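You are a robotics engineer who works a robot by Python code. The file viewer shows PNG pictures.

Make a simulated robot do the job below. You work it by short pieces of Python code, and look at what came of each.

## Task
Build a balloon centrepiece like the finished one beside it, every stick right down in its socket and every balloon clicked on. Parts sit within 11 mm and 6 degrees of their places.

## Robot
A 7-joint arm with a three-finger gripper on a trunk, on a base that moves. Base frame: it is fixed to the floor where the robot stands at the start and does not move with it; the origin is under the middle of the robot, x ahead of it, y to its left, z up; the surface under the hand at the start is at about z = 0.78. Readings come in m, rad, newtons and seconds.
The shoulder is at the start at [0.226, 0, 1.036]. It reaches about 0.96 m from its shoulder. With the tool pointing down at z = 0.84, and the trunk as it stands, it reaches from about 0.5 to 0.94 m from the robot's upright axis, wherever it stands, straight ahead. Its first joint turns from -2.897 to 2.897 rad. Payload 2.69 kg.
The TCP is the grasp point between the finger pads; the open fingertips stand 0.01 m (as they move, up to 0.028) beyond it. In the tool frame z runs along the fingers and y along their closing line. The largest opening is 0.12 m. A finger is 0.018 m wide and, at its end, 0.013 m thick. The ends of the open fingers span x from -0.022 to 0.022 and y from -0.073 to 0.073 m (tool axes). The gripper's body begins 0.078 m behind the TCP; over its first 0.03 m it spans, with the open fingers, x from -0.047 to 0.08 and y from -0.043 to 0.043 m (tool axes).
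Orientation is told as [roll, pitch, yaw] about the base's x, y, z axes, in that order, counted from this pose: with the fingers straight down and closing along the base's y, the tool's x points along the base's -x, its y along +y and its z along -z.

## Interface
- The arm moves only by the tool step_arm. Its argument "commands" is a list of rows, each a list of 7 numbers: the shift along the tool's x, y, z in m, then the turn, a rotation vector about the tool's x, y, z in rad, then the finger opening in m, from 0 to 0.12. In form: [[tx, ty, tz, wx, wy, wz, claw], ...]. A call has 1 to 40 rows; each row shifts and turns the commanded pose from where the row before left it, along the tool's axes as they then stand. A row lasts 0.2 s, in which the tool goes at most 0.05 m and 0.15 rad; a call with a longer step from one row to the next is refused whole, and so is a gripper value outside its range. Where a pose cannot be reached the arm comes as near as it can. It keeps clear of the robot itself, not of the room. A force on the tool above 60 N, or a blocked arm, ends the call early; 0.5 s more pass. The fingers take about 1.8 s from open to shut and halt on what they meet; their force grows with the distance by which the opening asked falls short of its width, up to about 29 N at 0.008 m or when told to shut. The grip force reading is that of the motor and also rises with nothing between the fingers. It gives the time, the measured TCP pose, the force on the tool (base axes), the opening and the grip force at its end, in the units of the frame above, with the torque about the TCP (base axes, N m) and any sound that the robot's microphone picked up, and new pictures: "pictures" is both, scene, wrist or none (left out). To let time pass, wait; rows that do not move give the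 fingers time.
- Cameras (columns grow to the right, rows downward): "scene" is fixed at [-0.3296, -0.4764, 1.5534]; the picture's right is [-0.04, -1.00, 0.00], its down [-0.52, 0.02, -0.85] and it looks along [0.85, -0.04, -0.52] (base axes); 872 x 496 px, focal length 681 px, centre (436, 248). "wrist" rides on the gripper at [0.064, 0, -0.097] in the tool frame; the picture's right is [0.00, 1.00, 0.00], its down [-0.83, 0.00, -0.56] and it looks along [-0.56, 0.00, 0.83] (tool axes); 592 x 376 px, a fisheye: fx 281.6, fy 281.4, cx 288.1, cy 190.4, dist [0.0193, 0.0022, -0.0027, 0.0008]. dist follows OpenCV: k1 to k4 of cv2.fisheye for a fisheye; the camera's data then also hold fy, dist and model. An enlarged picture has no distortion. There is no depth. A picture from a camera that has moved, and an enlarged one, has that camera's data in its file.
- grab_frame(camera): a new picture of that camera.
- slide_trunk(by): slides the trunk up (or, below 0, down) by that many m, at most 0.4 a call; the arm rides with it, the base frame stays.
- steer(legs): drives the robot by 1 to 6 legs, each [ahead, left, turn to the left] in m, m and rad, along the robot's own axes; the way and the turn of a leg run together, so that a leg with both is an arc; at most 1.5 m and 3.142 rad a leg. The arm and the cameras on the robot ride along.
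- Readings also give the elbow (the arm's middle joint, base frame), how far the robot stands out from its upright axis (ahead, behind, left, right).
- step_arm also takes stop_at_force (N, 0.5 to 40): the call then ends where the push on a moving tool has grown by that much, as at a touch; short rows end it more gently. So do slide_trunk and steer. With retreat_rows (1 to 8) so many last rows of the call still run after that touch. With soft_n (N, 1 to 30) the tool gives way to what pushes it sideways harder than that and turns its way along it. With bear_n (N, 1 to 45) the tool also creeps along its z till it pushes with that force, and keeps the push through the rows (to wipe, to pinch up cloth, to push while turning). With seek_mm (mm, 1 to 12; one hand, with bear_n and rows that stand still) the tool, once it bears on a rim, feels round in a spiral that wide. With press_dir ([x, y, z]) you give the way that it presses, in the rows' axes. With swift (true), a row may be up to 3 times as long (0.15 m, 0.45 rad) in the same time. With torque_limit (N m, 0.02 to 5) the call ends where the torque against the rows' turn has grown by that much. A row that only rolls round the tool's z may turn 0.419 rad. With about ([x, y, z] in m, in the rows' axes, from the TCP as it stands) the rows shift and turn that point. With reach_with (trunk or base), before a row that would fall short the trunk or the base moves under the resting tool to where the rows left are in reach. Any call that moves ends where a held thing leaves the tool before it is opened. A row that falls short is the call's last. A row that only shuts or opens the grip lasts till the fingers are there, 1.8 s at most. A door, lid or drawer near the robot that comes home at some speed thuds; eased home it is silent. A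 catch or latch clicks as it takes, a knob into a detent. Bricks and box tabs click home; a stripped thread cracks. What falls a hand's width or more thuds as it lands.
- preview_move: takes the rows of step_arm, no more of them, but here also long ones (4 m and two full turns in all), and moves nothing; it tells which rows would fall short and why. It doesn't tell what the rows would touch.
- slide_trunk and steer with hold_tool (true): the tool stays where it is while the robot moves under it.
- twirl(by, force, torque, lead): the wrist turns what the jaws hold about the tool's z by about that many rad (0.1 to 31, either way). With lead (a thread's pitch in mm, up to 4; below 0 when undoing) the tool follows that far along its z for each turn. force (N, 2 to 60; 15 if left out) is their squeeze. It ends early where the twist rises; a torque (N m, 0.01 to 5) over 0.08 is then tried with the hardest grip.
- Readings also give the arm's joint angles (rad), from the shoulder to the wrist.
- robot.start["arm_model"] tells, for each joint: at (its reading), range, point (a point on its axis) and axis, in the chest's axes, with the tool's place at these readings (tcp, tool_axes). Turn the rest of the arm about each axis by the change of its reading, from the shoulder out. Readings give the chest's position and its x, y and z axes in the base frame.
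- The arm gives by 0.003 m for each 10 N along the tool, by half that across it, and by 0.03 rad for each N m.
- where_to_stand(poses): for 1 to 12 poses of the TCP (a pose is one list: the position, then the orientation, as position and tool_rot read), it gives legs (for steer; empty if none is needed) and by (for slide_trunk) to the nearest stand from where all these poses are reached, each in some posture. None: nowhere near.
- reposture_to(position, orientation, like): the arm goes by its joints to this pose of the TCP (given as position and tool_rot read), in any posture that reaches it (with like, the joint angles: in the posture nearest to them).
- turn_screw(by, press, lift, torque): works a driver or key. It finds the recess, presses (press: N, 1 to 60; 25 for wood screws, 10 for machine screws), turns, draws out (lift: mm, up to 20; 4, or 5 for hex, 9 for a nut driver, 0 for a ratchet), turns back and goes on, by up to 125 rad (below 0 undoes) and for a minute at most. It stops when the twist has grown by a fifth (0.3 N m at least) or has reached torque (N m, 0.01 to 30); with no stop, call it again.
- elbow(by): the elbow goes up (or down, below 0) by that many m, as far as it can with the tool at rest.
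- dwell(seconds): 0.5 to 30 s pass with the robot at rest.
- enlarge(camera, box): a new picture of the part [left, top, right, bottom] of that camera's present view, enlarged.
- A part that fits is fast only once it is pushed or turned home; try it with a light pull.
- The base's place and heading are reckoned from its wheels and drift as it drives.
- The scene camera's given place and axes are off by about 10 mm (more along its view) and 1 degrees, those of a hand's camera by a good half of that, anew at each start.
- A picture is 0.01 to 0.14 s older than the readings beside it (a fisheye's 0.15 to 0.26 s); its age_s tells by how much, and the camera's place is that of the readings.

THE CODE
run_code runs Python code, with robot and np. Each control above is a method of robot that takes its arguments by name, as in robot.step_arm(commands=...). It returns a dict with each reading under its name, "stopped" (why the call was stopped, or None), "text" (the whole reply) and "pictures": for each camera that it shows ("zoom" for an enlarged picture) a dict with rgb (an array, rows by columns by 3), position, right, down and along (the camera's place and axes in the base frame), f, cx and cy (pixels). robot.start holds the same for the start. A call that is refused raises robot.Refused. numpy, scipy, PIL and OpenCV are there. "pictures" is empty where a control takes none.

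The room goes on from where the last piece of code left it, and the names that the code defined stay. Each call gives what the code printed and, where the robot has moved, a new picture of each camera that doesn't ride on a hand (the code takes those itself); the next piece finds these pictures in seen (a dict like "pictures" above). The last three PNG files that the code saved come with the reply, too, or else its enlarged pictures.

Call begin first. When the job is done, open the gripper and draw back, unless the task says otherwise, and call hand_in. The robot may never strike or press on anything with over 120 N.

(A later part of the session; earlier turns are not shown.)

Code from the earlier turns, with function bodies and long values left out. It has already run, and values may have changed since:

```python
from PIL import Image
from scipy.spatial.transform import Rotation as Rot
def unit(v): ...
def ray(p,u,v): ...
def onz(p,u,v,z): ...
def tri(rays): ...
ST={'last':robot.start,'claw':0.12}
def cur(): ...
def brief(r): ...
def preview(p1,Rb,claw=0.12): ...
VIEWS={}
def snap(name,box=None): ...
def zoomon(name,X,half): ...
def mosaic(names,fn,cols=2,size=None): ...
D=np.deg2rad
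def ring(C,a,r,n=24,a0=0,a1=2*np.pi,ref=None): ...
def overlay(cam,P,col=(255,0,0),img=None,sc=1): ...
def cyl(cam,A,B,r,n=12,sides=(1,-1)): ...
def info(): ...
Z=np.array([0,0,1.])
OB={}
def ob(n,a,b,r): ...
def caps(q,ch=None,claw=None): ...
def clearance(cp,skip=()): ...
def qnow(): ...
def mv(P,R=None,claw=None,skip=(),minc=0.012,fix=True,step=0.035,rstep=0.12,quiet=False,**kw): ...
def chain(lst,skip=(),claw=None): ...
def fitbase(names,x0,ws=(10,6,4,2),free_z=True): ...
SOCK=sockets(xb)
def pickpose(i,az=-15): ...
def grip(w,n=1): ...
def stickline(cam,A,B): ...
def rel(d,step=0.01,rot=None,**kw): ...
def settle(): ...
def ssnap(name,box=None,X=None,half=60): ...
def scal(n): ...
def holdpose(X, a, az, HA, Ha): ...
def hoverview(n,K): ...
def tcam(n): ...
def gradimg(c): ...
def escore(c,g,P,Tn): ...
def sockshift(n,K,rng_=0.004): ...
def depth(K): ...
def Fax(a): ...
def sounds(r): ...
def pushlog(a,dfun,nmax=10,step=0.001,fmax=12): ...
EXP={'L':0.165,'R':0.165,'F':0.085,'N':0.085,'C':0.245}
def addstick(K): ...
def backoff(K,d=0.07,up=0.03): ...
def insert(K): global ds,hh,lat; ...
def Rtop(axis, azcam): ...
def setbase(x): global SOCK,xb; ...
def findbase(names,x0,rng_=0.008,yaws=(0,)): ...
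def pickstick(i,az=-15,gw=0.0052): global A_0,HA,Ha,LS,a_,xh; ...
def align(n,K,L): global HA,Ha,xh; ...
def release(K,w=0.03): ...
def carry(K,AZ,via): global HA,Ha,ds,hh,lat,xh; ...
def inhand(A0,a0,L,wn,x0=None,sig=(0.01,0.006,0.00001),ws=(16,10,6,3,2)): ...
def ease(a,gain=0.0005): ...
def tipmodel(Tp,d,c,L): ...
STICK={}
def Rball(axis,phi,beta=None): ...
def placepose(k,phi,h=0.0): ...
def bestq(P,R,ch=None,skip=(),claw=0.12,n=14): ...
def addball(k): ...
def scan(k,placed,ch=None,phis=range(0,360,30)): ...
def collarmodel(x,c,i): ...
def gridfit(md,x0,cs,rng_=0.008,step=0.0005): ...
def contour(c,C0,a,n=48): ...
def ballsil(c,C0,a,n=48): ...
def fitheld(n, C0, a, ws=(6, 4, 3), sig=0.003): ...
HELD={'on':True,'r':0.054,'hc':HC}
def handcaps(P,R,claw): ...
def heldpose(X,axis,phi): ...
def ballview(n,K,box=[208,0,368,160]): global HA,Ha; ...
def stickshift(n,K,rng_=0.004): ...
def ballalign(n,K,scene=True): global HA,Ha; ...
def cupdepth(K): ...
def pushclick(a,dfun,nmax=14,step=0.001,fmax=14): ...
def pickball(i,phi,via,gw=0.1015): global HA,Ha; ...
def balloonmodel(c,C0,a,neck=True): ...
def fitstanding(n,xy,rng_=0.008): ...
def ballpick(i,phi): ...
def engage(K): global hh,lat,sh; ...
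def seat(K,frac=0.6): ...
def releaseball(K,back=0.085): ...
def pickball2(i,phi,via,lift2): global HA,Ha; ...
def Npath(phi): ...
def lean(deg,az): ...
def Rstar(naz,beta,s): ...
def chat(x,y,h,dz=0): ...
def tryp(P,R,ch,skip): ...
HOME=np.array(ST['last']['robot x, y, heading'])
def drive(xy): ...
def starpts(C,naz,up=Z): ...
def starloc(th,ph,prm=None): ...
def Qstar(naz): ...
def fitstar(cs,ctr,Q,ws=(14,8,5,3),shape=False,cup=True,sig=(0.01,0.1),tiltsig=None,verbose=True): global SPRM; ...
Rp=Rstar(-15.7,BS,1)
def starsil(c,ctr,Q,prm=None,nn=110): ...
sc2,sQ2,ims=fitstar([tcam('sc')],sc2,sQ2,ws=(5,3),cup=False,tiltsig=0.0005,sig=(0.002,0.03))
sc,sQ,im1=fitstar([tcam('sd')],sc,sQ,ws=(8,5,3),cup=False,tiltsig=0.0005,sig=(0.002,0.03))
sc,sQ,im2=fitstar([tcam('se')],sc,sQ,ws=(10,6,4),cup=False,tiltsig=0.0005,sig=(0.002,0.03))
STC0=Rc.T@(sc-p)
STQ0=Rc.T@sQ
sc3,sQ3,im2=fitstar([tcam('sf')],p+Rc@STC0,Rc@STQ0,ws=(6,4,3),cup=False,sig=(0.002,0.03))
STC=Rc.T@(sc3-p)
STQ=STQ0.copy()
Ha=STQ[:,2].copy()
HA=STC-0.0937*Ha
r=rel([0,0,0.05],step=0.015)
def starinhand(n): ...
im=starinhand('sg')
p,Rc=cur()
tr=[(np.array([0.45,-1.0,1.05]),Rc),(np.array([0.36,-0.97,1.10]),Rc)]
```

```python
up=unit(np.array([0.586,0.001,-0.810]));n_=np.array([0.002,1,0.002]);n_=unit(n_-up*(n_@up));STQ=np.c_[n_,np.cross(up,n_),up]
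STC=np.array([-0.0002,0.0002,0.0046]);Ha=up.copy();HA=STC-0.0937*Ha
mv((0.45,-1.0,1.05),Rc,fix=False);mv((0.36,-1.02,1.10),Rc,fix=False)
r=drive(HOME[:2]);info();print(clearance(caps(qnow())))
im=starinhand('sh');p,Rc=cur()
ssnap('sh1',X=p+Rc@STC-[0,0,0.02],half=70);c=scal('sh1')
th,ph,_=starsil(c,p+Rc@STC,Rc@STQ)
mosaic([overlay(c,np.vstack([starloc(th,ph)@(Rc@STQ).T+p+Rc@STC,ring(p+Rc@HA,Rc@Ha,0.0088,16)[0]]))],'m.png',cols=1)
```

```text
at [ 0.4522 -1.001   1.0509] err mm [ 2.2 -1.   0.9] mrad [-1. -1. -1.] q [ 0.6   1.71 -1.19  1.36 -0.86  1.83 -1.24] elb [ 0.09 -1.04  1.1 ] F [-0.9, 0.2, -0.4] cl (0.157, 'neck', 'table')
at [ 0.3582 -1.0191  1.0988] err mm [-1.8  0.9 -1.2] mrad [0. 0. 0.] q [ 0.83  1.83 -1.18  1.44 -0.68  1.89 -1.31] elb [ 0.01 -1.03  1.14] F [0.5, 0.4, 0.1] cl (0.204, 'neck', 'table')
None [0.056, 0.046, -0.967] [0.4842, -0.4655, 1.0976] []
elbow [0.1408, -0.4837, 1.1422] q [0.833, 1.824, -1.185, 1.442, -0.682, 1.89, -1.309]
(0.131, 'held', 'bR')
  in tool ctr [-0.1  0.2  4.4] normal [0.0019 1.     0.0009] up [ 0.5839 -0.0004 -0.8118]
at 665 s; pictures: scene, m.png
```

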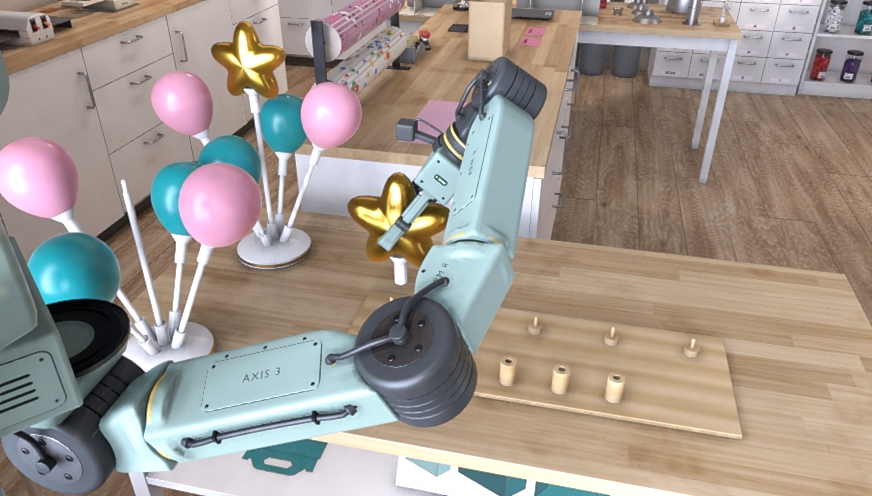

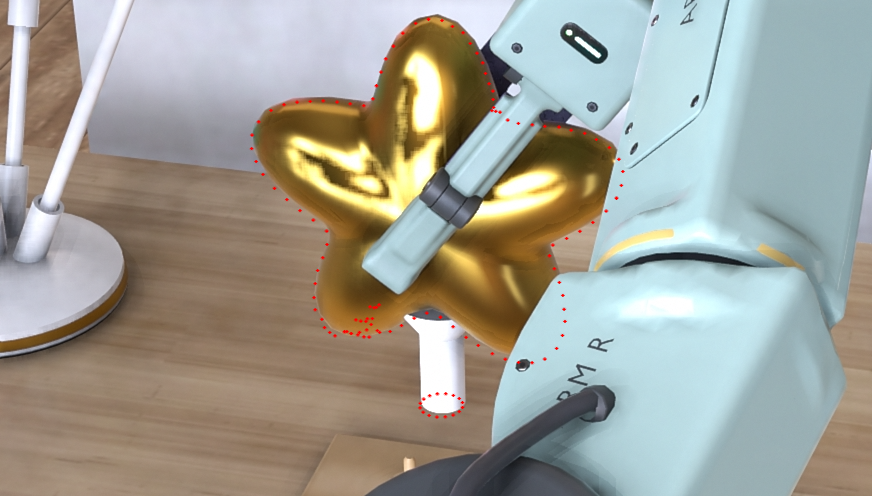

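```python
def starpose(X,axis=Z,naz=-18.7):
    up=unit(axis);n=np.array([np.cos(D(naz)),np.sin(D(naz)),0]);n=unit(n-up*(n@up));R=np.c_[n,np.cross(up,n),up]@STQ.T
    return np.array(X,float)-R@HA,R
K='C';Tp,d=STICK[K];M,a=SOCK[K];nv=np.array([np.cos(D(-19.2)),np.sin(D(-19.2)),0]);lv=np.cross(Z,nv)
wp=[starpose((0.40,-0.36,1.06)),starpose((0.39,-0.17,1.13)),starpose(Tp-0.10*nv+[0,0,0.03]),starpose(Tp+[0,0,0.03]),starpose(Tp+0.10*nv+[0,0,0.03]),starpose(Tp+[0,0,0.03])]
chain(wp)
P,R=starpose(Tp-[0,0,0.02]);chain(wp+[(P,R)],skip=('stC',));HELD['on']=False;chain(wp+[(P,R),(P-0.11*R[:,2],R)],skip=('stC',),claw=0.1);HELD['on']=True
```

```text
[ 0.399 -0.362  1.158] True [ 1.12  1.88 -0.95  1.8  -0.45  1.81 -1.07] q1max 1.12 elb [ 0.05 -0.44  1.17] (0.086, 'held', 'bR')
[ 0.389 -0.172  1.228] True [ 1.16  2.09 -0.63  2.01 -0.15  1.57 -0.76] q1max 1.16 elb [ 0.05 -0.4   1.24] (0.05, 'held', 'bR')
[ 0.506 -0.019  1.241] True [ 0.37  2.16 -0.75  1.88 -0.53  1.38 -0.21] q1max 1.14 elb [ 0.28 -0.41  1.26] (0.059, 'held', 'bR')
[ 0.6   -0.052  1.241] True [ 0.22  2.16 -0.96  1.64 -0.61  1.44 -0.39] q1max 0.34 elb [ 0.32 -0.39  1.25] (0.022, 'neck', 'stC')
[ 0.695 -0.085  1.241] True [ 0.01  2.15 -1.15  1.31 -0.68  1.54 -0.57] q1max 0.18 elb [ 0.38 -0.36  1.25] (0.03, 'neck', 'stC')
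[ 0.6   -0.052  1.241] True [ 0.22  2.16 -0.96  1.64 -0.61  1.44 -0.39] q1max 0.22 elb [ 0.32 -0.39  1.25] (0.022, 'neck', 'stC')
[ 0.399 -0.362  1.158] True [ 1.12  1.88 -0.95  1.8  -0.45  1.81 -1.07] q1max 1.12 elb [ 0.05 -0.44  1.17] (0.086, 'held', 'bR')
[ 0.389 -0.172  1.228] True [ 1.16  2.09 -0.63  2.01 -0.15  1.57 -0.76] q1max 1.16 elb [ 0.05 -0.4   1.24] (0.05, 'held', 'bR')
[ 0.506 -0.019  1.241] True [ 0.37  2.16 -0.75  1.88 -0.53  1.38 -0.21] q1max 1.14 elb [ 0.28 -0.41  1.26] (0.059, 'held', 'bR')
[ 0.6   -0.052  1.241] True [ 0.22  2.16 -0.96  1.64 -0.61  1.44 -0.39] q1max 0.34 elb [ 0.32 -0.39  1.25] (0.068, 'neck', 'bN')
[ 0.695 -0.085  1.241] True [ 0.01  2.15 -1.15  1.31 -0.68  1.54 -0.57] q1max 0.18 elb [ 0.38 -0.36  1.25] (0.062, 'neck', 'bF')
[ 0.6   -0.052  1.241] True [ 0.22  2.16 -0.96  1.64 -0.61  1.44 -0.39] q1max 0.22 elb [ 0.32 -0.39  1.25] (0.07, 'neck', 'bF')
[ 0.6   -0.052  1.191] True [ 0.26  2.1  -1.    1.78 -0.65  1.35 -0.38] q1max 0.26 elb [ 0.32 -0.41  1.24] (0.05, 'held', 'bL')
[ 0.399 -0.362  1.158] True [ 1.12  1.88 -0.95  1.8  -0.45  1.81 -1.07] q1max 1.12 elb [ 0.05 -0.44  1.17] (0.128, 'fb', 'bR')
[ 0.389 -0.172  1.228] True [ 1.16  2.09 -0.63  2.01 -0.15  1.57 -0.76] q1max 1.16 elb [ 0.05 -0.4   1.24] (0.079, 'fb', 'bR')
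[ 0.506 -0.019  1.241] True [ 0.37  2.16 -0.75  1.88 -0.53  1.38 -0.21] q1max 1.14 elb [ 0.28 -0.41  1.26] (0.079, 'fc', 'bR')
[ 0.6   -0.052  1.241] True [ 0.22  2.16 -0.96  1.64 -0.61  1.44 -0.39] q1max 0.34 elb [ 0.32 -0.39  1.25] (0.135, 'fc', 'bR')
[ 0.695 -0.085  1.241] True [ 0.01  2.15 -1.15  1.31 -0.68  1.54 -0.57] q1max 0.18 elb [ 0.38 -0.36  1.25] (0.127, 'fc', 'mbalC')
[ 0.6   -0.052  1.241] True [ 0.22  2.16 -0.96  1.64 -0.61  1.44 -0.39] q1max 0.22 elb [ 0.32 -0.39  1.25] (0.135, 'fc', 'bF')
[ 0.6   -0.052  1.191] True [ 0.26  2.1  -1.    1.78 -0.65  1.35 -0.38] q1max 0.26 elb [ 0.32 -0.41  1.24] (0.093, 'box', 'bR')
[ 0.579 -0.113  1.28 ] True [ 0.31  2.15 -0.88  1.53 -0.57  1.6  -0.45] q1max 0.31 elb [ 0.3  -0.41  1.25] (0.107, 'body-1-1', 'bR')
at 665 s; pictures: none, as the robot has not moved
```

```python
for P,R in wp[:2]: mv(P,R,fix=False,step=0.025)
mv(*wp[2],step=0.02)
def tipview(n):
    zoomon(n,Tp-0.02*d,32);snap(n+'f');p,Rc=cur();C=p+Rc@HA
    ssnap(n+'S',X=(C+Tp)/2,half=48);c=tcam(n);cs=scal(n+'S')
    im1=overlay(c,np.vstack([tipmodel(Tp,d,c,EXP[K]+0.02)[0],Tp,ring(M,a,0.009,16)[0]]),(0,160,0))
    im2=overlay(cs,np.vstack([ring(C,Rc@Ha,0.0088,16)[0],cyl(cs,C,C+0.03*(Rc@Ha),0.0088,6)[0]]),img=overlay(cs,np.vstack([tipmodel(Tp,d,cs,EXP[K]+0.02)[0],Tp]),(0,160,0)))
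    mosaic([im1,im2[:,140:732],VIEWS[n+'f']['rgb']],'m.png',cols=3)
tipview('c1')
```

```text
at [ 0.3969 -0.3641  1.1575] err mm [-2.1 -1.8 -0. ] mrad [ 4. -1.  0.] q [ 1.12  1.87 -0.95  1.8  -0.46  1.82 -1.06] elb [ 0.05 -0.45  1.16] F [0.3, -0.7, -0.7] cl (0.088, 'held', 'bR')
at [ 0.3912 -0.1709  1.2281] err mm [2.2 1.4 0.6] mrad [-4. -1. -1.] q [ 1.    1.99 -0.6   2.01 -0.26  1.6  -0.58] elb [ 0.08 -0.44  1.21] F [-0.4, 0.2, 0.1] cl (0.067, 'held', 'bR')
at [ 0.5033 -0.0185  1.2412] err mm [-2.5  0.3 -0. ] mrad [ 3.  3. -0.] q [ 0.13  1.98 -0.65  1.88 -0.76  1.55  0.02] elb [ 0.35 -0.41  1.2 ] F [0.6, -0.4, 0.4] cl (0.06, 'neck', 'bN')
at 673 s; pictures: scene, m.png
```

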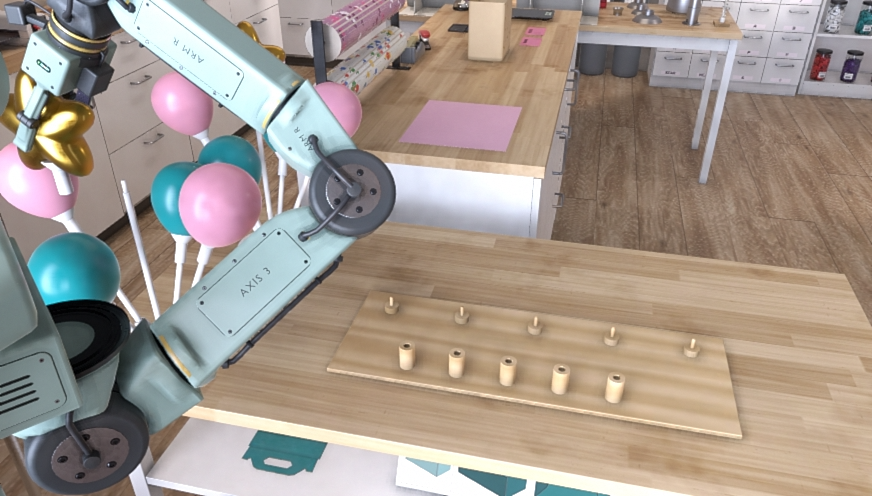

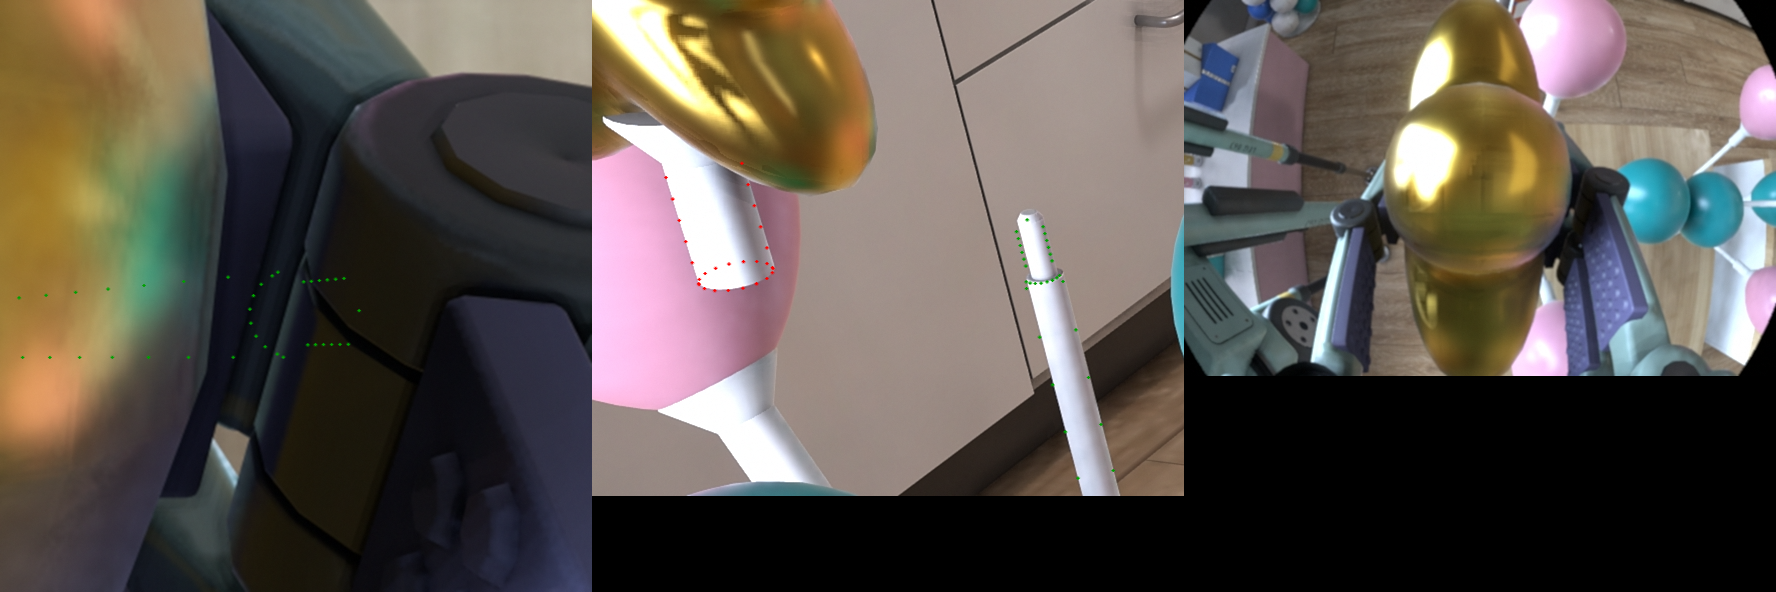

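```python
mv(*starpose(Tp-0.095*nv-0.06*lv+[0,0,0.03]),step=0.015)
tipview('c2')
```

```text
at [ 0.4917 -0.0771  1.2411] err mm [ 0.9  0.  -0.1] mrad [-4.  2.  1.] q [ 0.22  1.9  -0.59  1.88 -0.73  1.66 -0.04] elb [ 0.33 -0.44  1.18] F [0.6, -0.2, -0.2] cl (0.061, 'held', 'bR')
at 676 s; pictures: scene, m.png
```

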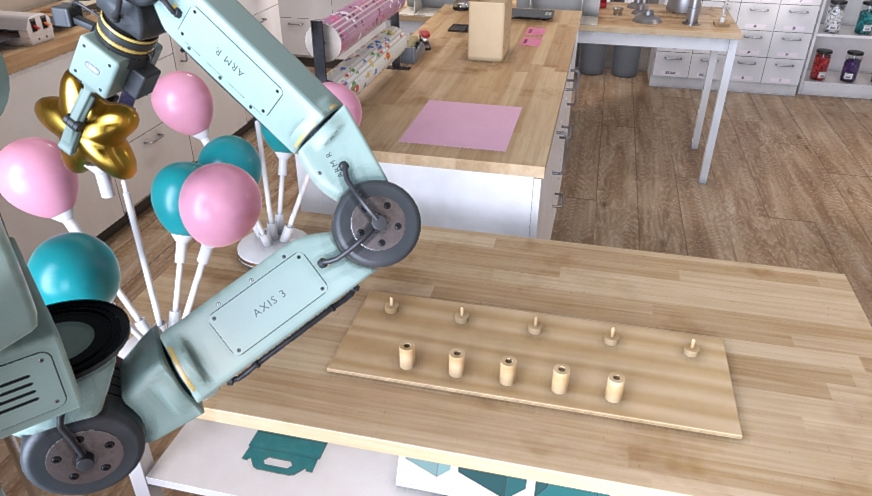

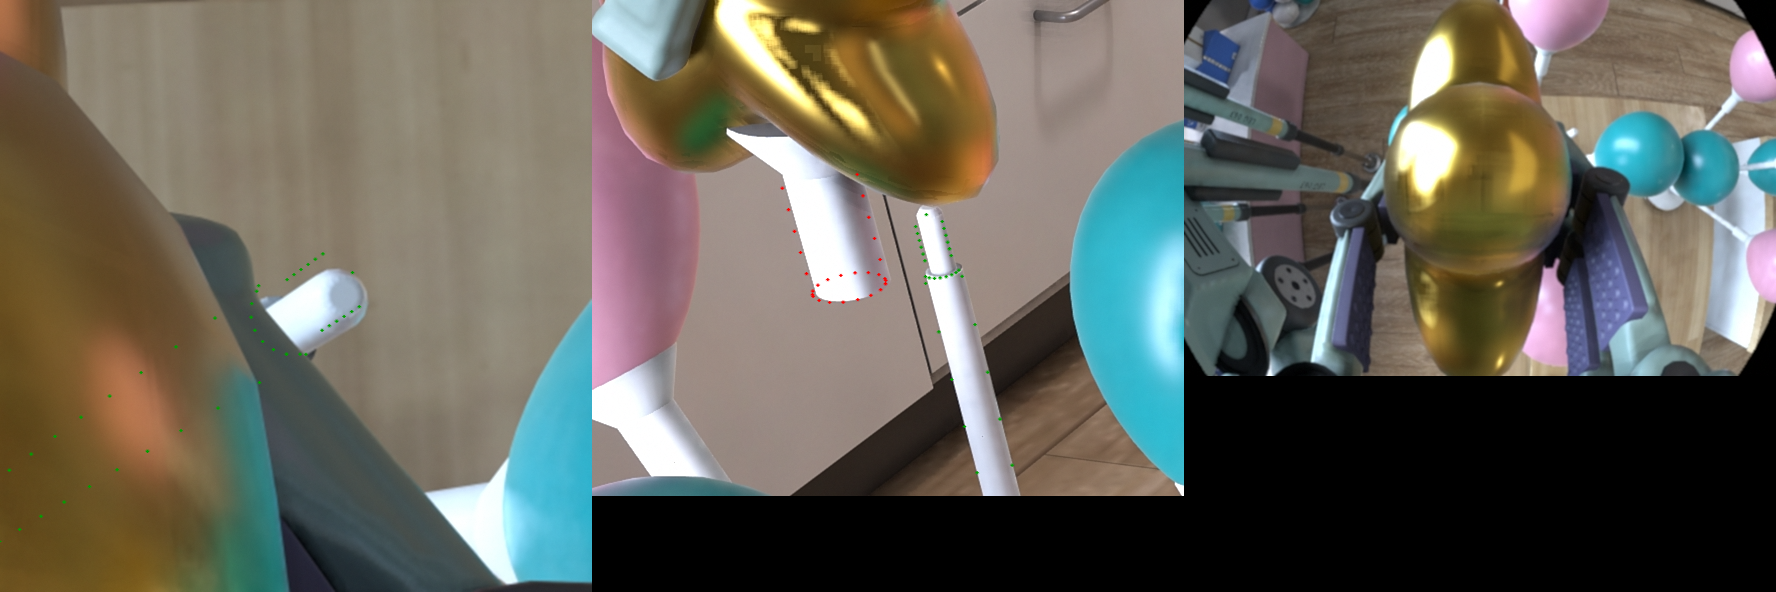

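```python
X,e=tri([ray(tcam('c2'),345,294),ray(scal('c1S'),1030-592+140,212)]);print(X,(X-Tp)*1000,e)
print('wrist only at z',onz(tcam('c2'),345,294,X[2]))
Tp=X.copy();STICK['C']=(Tp,unit(Tp-M));d=STICK['C'][1];print(d)
mv(*starpose(Tp+[0,0,0.03]),step=0.015,minc=0.01)
mv(*starpose(Tp+[0,0,0.012]),step=0.004,skip=('stC',))
def starscene(n,half=24):
    p,Rc=cur();C=p+Rc@HA;A=Rc@Ha
    ssnap(n,X=Tp+[0,0,0.005],half=half);cs=scal(n)
    im=overlay(cs,np.vstack([ring(C,A,0.0088,16)[0],cyl(cs,C,C+0.03*A,0.0088,6)[0]]),img=overlay(cs,np.vstack([tipmodel(Tp,d,cs,EXP[K]+0.02)[0],Tp]),(0,160,0)))
    mosaic([VIEWS[n]['rgb'][:,140:732],im[:,140:732]],'m.png',cols=2);print('cup-tip',np.round((C-Tp)*1000,1),'axis',np.round(A,3))
starscene('c3')
```

```text
[ 0.5982 -0.052   1.1174] [-3.1294 -2.655   3.6612] [np.float64(0.000212354302658523), np.float64(0.0002123543026584678)]
wrist only at z [ 0.598  -0.0518  1.1174]
[-0.0144 -0.0038  0.9999]
at [ 0.5972 -0.055   1.2439] err mm [ 0.1 -0.7 -1. ] mrad [ 5.  0. -0.] q [ 0.03  1.95 -0.79  1.64 -0.87  1.64 -0.18] elb [ 0.38 -0.4   1.19] F [0.4, -0.2, -0.2] cl (0.026, 'neck', 'stC')
at [ 0.5982 -0.0555  1.2279] err mm [ 1.1 -1.2  1. ] mrad [-3.  1. -1.] q [ 0.04  1.92 -0.8   1.69 -0.88  1.62 -0.18] elb [ 0.38 -0.4   1.18] F [0.1, -0.8, 0.3] cl (0.068, 'held', 'bR')
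cup-tip [ 0.9 -1.4 13. ] axis [0.001 0.003 1.   ]
at 682 s; pictures: scene, m.png
```

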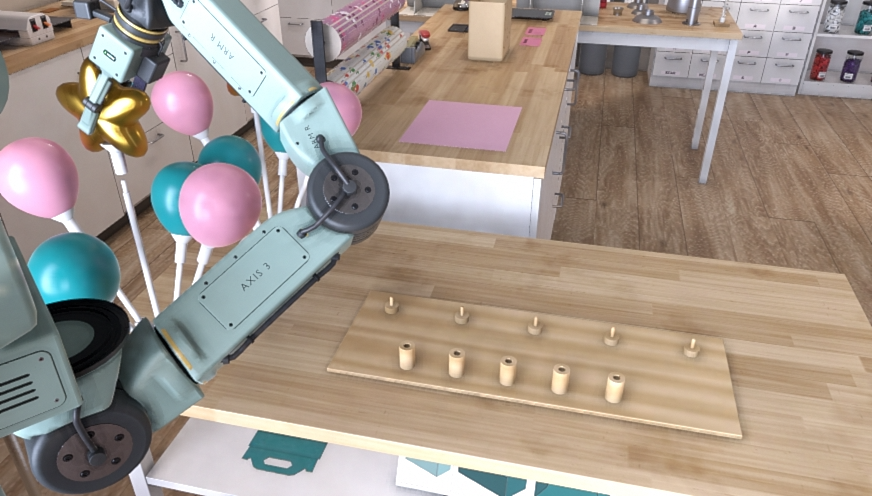

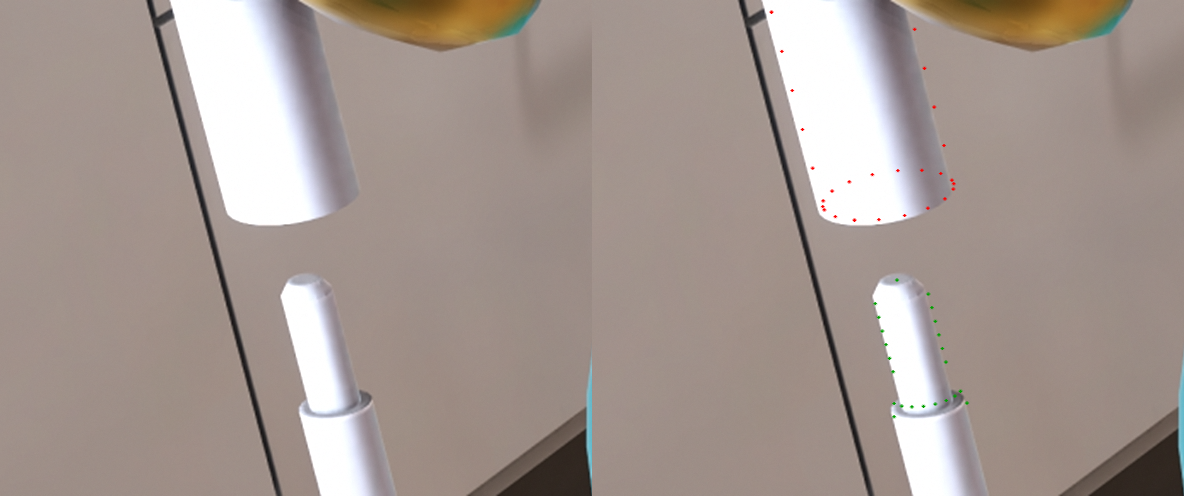

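```python
sh=np.zeros(3)
r=rel([-0.0006,0.0012,-0.008],step=0.002,stop_at_force=3);settle()
p,Rc=cur();e=p+Rc@HA-Tp;print(np.round(e*1000,1));hh=e[2]
if np.linalg.norm(e[:2])>0.0013: rel(np.r_[-0.8*e[:2],0],step=0.002);settle();p,Rc=cur();e=p+Rc@HA-Tp;print(np.round(e*1000,1));hh=e[2]
r=rel([0,0,-(hh+0.008)],step=0.001,stop_at_force=2.5);settle();print('depth %.1f'%(cupdepth(K)*1000),Fax(Z),r['stopped'],sounds(r))
starscene('c4');im=starinhand('c4h')
```

```text
[-0.5  1.4  4.3]
[-1.2 -0.4  4.2]
depth 8.4 Fax 0.2 Flat [-0.4 -0.4  0. ] Tq [-0.01  0.02  0.03] None []
cup-tip [ 0.9 -0.1 -8.4] axis [0.001 0.003 1.   ]
  in tool ctr [-0.3  0.1  4.5] normal [-0.0002  1.      0.0029] up [ 0.5868  0.0025 -0.8097]
at 688 s; pictures: scene, m.png
```

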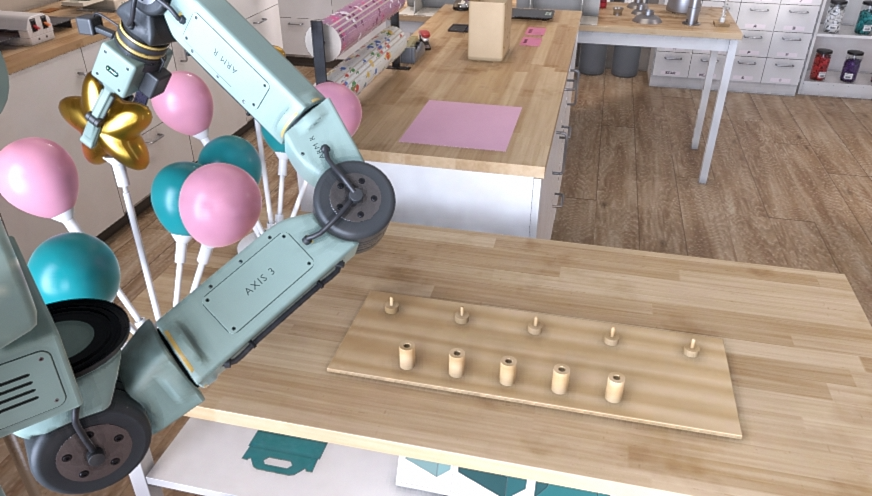

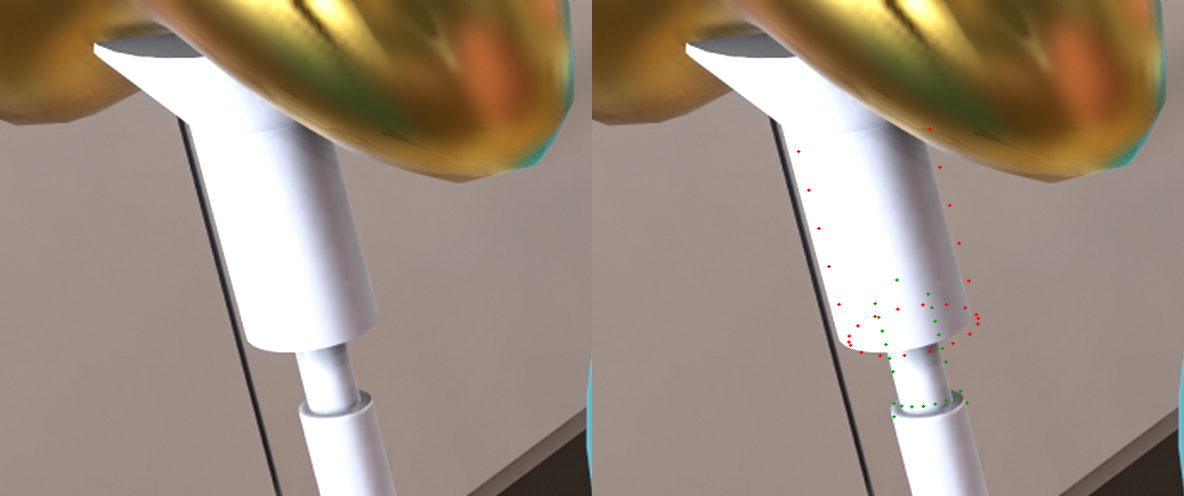

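```python
r=rel([0,0,-(0.015-cupdepth(K))],step=0.001,stop_at_force=4);settle();print('depth %.1f'%(cupdepth(K)*1000),Fax(Z),r['stopped'],sounds(r))
ok=bool(sounds(r)) or pushclick(Z,lambda:cupdepth(K),fmax=9)
if ok: pushclick(Z,lambda:cupdepth(K),nmax=4,fmax=5.5)
print('ok',ok);starscene('c5');im=starinhand('c5h');p,Rc=cur();Qw=Rc@STQ;print('naz',np.rad2deg(np.arctan2(Qw[1,0],Qw[0,0])))
```

```text
depth 15.1 Fax -0.3 Flat [ 0.4 -0.4  0. ] Tq [ 0.02 -0.01 -0.01] None []
  depth 15.7 Fax -0.1 Flat [0.1 0.3 0. ] Tq [ 0.01 -0.03 -0.02] 0.0524 16.9 [] 
  depth 15.7 Fax -0.5 Flat [-0.2  0.2  0. ] Tq [-0.01  0.    0.01] 0.0524 16.4 [] 
  depth 18.0 Fax -0.1 Flat [-0.8 -0.3  0. ] Tq [-0.01 -0.01 -0.04] 0.0524 16.8 [] 
  depth 21.5 Fax 0.4 Flat [-0.1  0.   0. ] Tq [0.03 0.   0.  ] 0.0524 17.0 [] 
  depth 21.4 Fax -0.4 Flat [ 0.2 -0.2  0. ] Tq [ 0.02  0.01 -0.01] 0.0524 16.3 [] 
  depth 21.5 Fax -0.1 Flat [-0.3 -0.5  0. ] Tq [-0.02  0.04 -0.01] 0.0524 16.8 [] 
  depth 21.5 Fax -1.0 Flat [-0.1 -0.2  0. ] Tq [ 0.02  0.02 -0.01] 0.0524 16.6 [] 
  depth 21.1 Fax 3.1 Flat [0.4 0.5 0. ] Tq [ 0.05 -0.02  0.  ] 0.0524 16.6 ['heard: snap'] 
time: 697.4
position: [0.5984, -0.0535, 1.1938]
tool_rot: [0.0, 0.624, -1.9]
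force: [0.4, 0.5, 3.1]
mean force: [0.16, 0.14, 3.06]
wrist_torque: [0.05, -0.02, 0.0]
opening: 0.0524
grip_force: 16.6
joint angles: [0.07, 1.868, -0.834, 1.778, -0.915, 1.562, -0.173]
elbow: [0.3817, -0.4124, 1.164]
joints allow a turn about the tool's z of: [3.316, -2.967]
trunk travel left (down, up): [-0.614, -0.001]
robot x, y, heading: [0.0561, 0.0464, -0.967]
stands out: [0.634, 0.306, 0.437, 0.306]
chest position: [0.1283, -0.0543, 1.0371]
chest axes: [[0.5713, -0.8207, 0.0002], [0.8207, 0.5713, 0.0001], [-0.0002, 0.0, 1.0]]
heard: snap
  depth 21.1 Fax 3.5 Flat [ 0.3 -0.5  0. ] Tq [ 0.06  0.02 -0.02] 0.0524 16.2 [] 
  depth 21.6 Fax 7.0 Flat [-0.7 -0.7  0. ] Tq [0.02 0.   0.01] 0.0524 16.6 [] 
ok True
cup-tip [ -0.4   2.4 -21.6] axis [0.002 0.002 1.   ]
  in tool ctr [-0.3  0.1  4.5] normal [-0.0006  1.      0.0031] up [ 0.586   0.0029 -0.8103]
naz -18.644807479413817
at 699 s; pictures: scene, m.png
```

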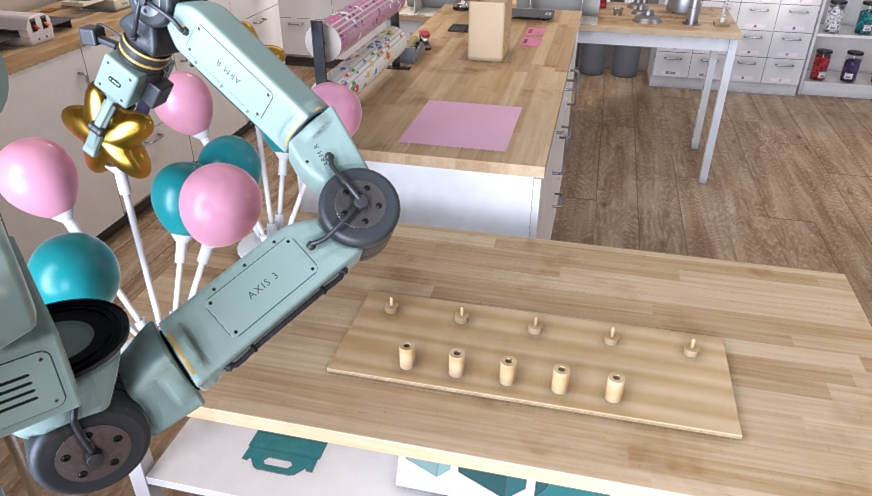

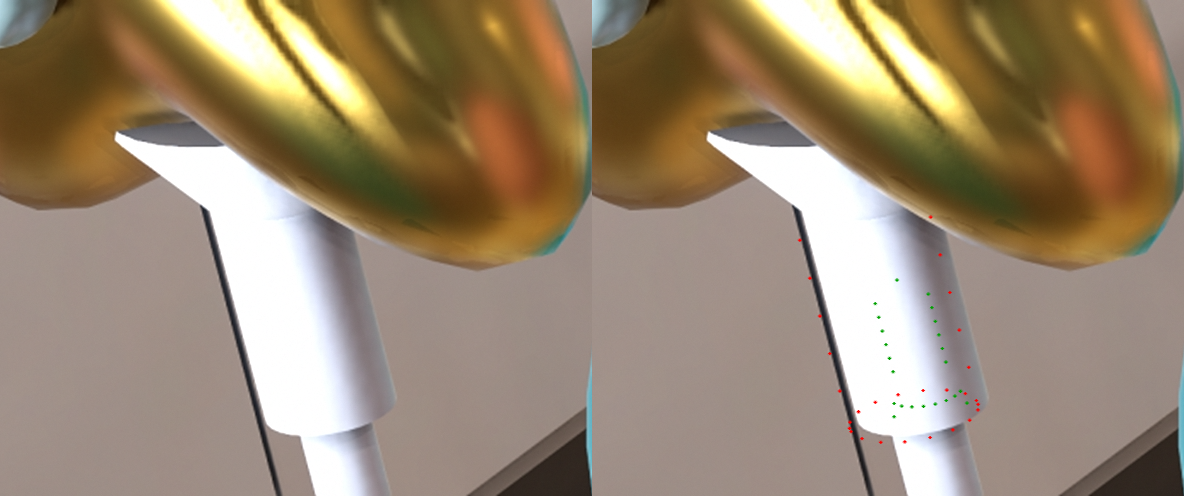

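```python
r=rel([0,0,0.0015],step=0.002);settle();print(Fax(Z))
for w in (0.05,0.054,0.06,0.08,0.10): grip(w,2)
HELD['on']=False;settle();p,Rc=cur();ob('bC',p+Rc@STC,None,0.078)
im=starinhand('c6h')
for b in (0.11,0.10,0.09):
    if 'every row' in preview(p-b*Rc[:,2],Rc): break
r=rel(-b*Rc[:,2],step=0.006,stop_at_force=3);brief(r);settle();info()
snap('c7',[100,0,476,376]);sfin,Qfin,ims=fitstar([tcam('c7')],OB['bC'][0],Rc@STQ,ws=(10,6,4,3),cup=False,tiltsig=0.01,sig=(0.004,0.05))
mosaic([im]+ims,'m.png',cols=2)
```

```text
Fax 2.6 Flat [0.  0.6 0. ] Tq [ 0.   -0.05  0.  ]
opening 0.0524 grip 7.1 F [0.1, 0.3, 2.3] None
opening 0.0536 grip 0.0 F [0.3, -0.2, -0.3] None
opening 0.0595 grip 0.0 F [0.4, -0.1, 0.0] None
opening 0.0807 grip 0.0 F [0.2, 0.3, 0.1] None
opening 0.0998 grip 0.1 F [-0.1, 0.6, 0.6] None
  in tool ctr [-0.1  0.3  2.5] normal [ 0.0017  1.     -0.0038] up [ 0.5917 -0.004  -0.8062]
t 710.2 pos [ 0.577  -0.1133  1.2815] rpy [-0.002  0.624 -1.899] F [-0.7, 0.3, 0.0] open 0.0998 grip 0.1 stopped None
elbow [0.3566, -0.4077, 1.2008] q [0.117, 1.97, -0.707, 1.539, -0.81, 1.766, -0.255]
  fit median px 0.28
  ctr [ 0.5981 -0.0513  1.1893] cup [ 0.5981 -0.0496  1.0956] naz -18.6 up [ 0.    -0.019  1.   ] [0.0613 0.0154 0.0276 0.8748 0.0002 0.0937]
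at 711 s; pictures: scene, m.png
```

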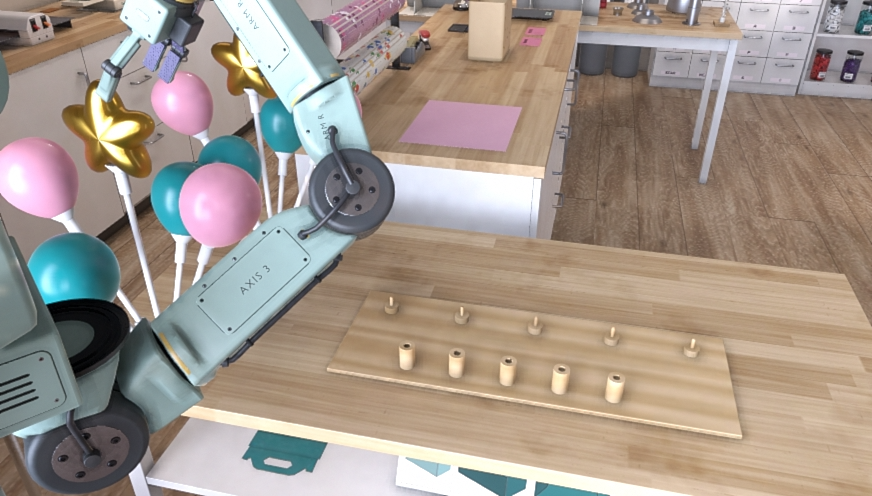

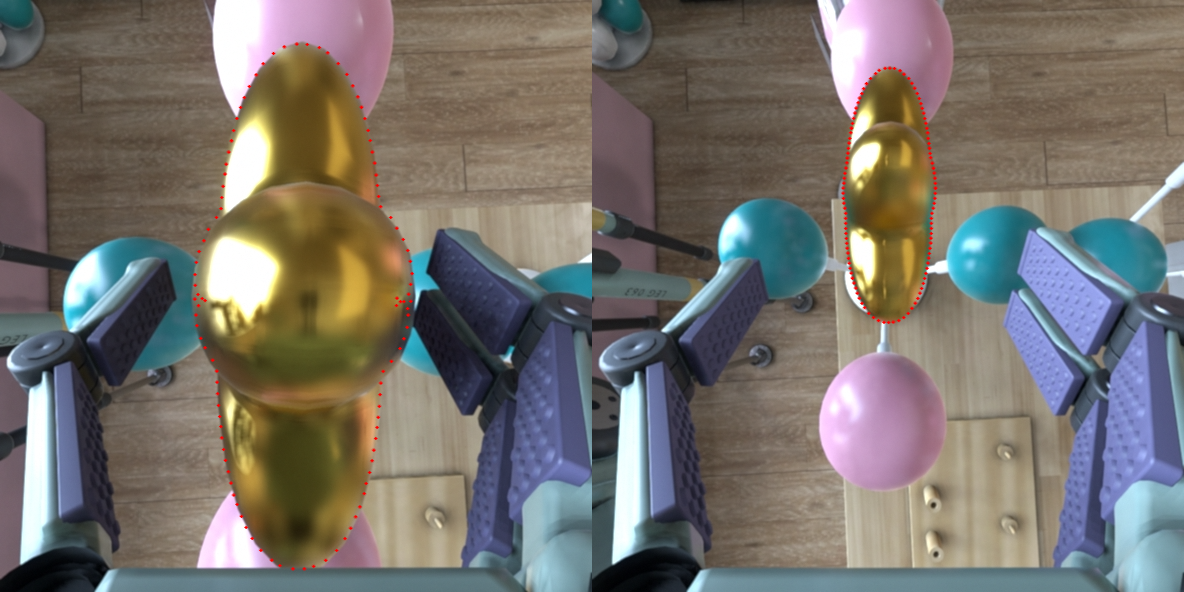

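```python
p,Rc=cur()
away=[((0.55,-0.20,1.28),Rc),((0.51,-0.36,1.24),Rc),((0.50,-0.50,1.12),Rc)]
chain(away)
for P,R in away: mv(P,R,fix=False,step=0.025,quiet=True)
info()
ssnap('fin1',box=[0,10,400,238]);ssnap('fin2',box=[0,180,380,396])
mosaic([VIEWS['fin1']['rgb'],VIEWS['fin2']['rgb']],'m.png',cols=2)
```

```text
[ 0.55 -0.2   1.28] True [ 0.25  1.9  -0.63  1.51 -0.78  1.91 -0.35] q1max 0.25 elb [ 0.32 -0.44  1.18] (0.045, 'fb', 'bC')
[ 0.51 -0.36  1.24] True [ 0.59  1.88 -0.8   1.38 -0.68  2.01 -0.8 ] q1max 0.59 elb [ 0.22 -0.47  1.17] (0.107, 'fc', 'bR')
[ 0.5  -0.5   1.12] True [ 0.72  1.79 -1.09  1.24 -0.8   2.01 -1.28] q1max 0.72 elb [ 0.18 -0.49  1.13] (0.145, 'fa', 'bR')
elbow [0.1733, -0.4781, 1.1502] q [0.745, 1.852, -1.18, 1.241, -0.73, 1.965, -1.328]
at 716 s; pictures: scene, m.png
```

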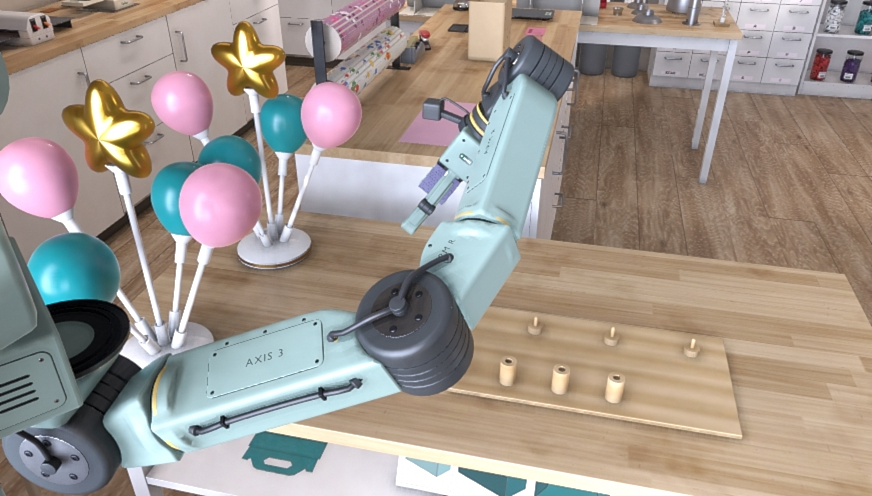

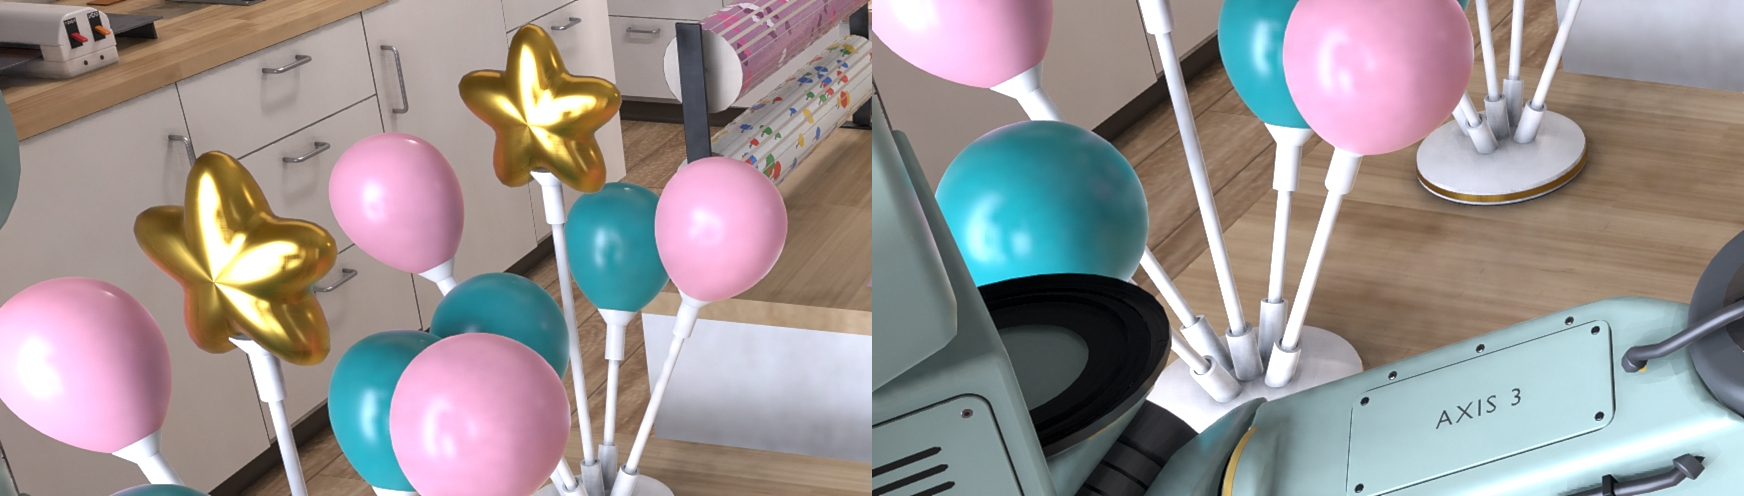

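```python
p,Rc=cur()
def rollto(R,ang): return R@Rot.from_rotvec([0,0,D(ang)]).as_matrix()
Rv=Rstar(-19,-45,-1);Rm=Rstar(-19,-40,1)
for sg in (1,-1):
    print(sg);chain([((0.54,-0.50,1.05),rollto(Rm,sg*80)),((0.56,-0.48,1.02),rollto(Rm,sg*150)),((0.55,-0.42,0.98),Rv),((0.66,-0.46,0.98),Rv)])
```

```text
1
[ 0.54 -0.5   1.05] True [ 0.74  1.95 -1.55  1.27 -0.5   1.72 -0.15] q1max 0.75 elb [ 0.18 -0.47  1.17] (0.162, 'fc', 'hold1')
[ 0.56 -0.48  1.02] True [ 0.69  2.13 -1.86  1.34 -0.26  1.55  0.91] q1max 0.74 elb [ 0.19 -0.45  1.22] (0.148, 'fb', 'hold1')
[ 0.55 -0.42  0.98] True [ 0.77  2.16 -1.89  1.61 -0.15  1.35  1.38] q1max 0.77 elb [ 0.17 -0.44  1.23] (0.142, 'fb', 'hold0')
[ 0.66 -0.46  0.98] True [ 0.4   2.01 -1.99  1.12 -0.2   1.51  1.43] q1max 0.70 elb [ 0.28 -0.45  1.18] (0.126, 'fb', 'hold0')
-1
[ 0.54 -0.5   1.05] True [ 0.61  1.55 -0.99  1.27 -1.    2.01 -2.62] q1max 0.74 elb [ 0.21 -0.5   1.05] (0.164, 'fa', 'hold1')
[ 0.56 -0.48  1.02] False [ 0.49  1.21 -0.63  1.78 -1.19  2.01 -3.  ] q1max 0.61 elb [ 0.25 -0.48  0.94] (0.061, 'fc', 'bR')
[ 0.55 -0.42  0.98] False [ 0.35  1.04 -0.46  2.11 -1.14  2.01 -3.  ] q1max 0.47 elb [ 0.28 -0.45  0.88] (0.011, 'fc', 'bR')
[ 0.66 -0.46  0.98] False [ 0.22  1.09 -0.47  1.92 -1.35  2.01 -3.  ] q1max 0.33 elb [ 0.33 -0.44  0.9 ] (-0.018, 'fc', 'bR')
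at 716 s; pictures: none, as the robot has not moved
```

```python
for P,R in [((0.54,-0.50,1.05),rollto(Rm,80)),((0.56,-0.48,1.02),rollto(Rm,150))]: mv(P,R,fix=False,step=0.025,quiet=True)
mv((0.53,-0.42,0.98),Rv,step=0.025);snap('v1');snap('v1z',[108,0,484,376])
mv((0.66,-0.46,0.98),Rv,step=0.025);snap('v2');snap('v2z',[108,0,484,376])
Image.fromarray(np.vstack([VIEWS['v1']['rgb'][::-1,::-1],VIEWS['v2']['rgb'][::-1,::-1]])).resize((1184,1504)).save('v.png')
```

```text
at [ 0.5288 -0.4193  0.9807] err mm [-1.2  0.7  0.7] mrad [-0. -2.  3.] q [ 0.88  1.92 -1.61  1.66 -0.44  1.43  1.61] elb [ 0.13 -0.47  1.16] F [-0.5, 0.6, -0.2] cl (0.135, 'fa', 'hold0')
at [ 0.6596 -0.4605  0.982 ] err mm [-0.4 -0.5  2. ] mrad [-1.  7.  3.] q [ 0.45  1.85 -1.7   1.11 -0.48  1.57  1.59] elb [ 0.27 -0.47  1.13] F [-0.7, 0.1, 0.3] cl (0.131, 'fb', 'hold0')
at 727 s; pictures: scene, v.png
```

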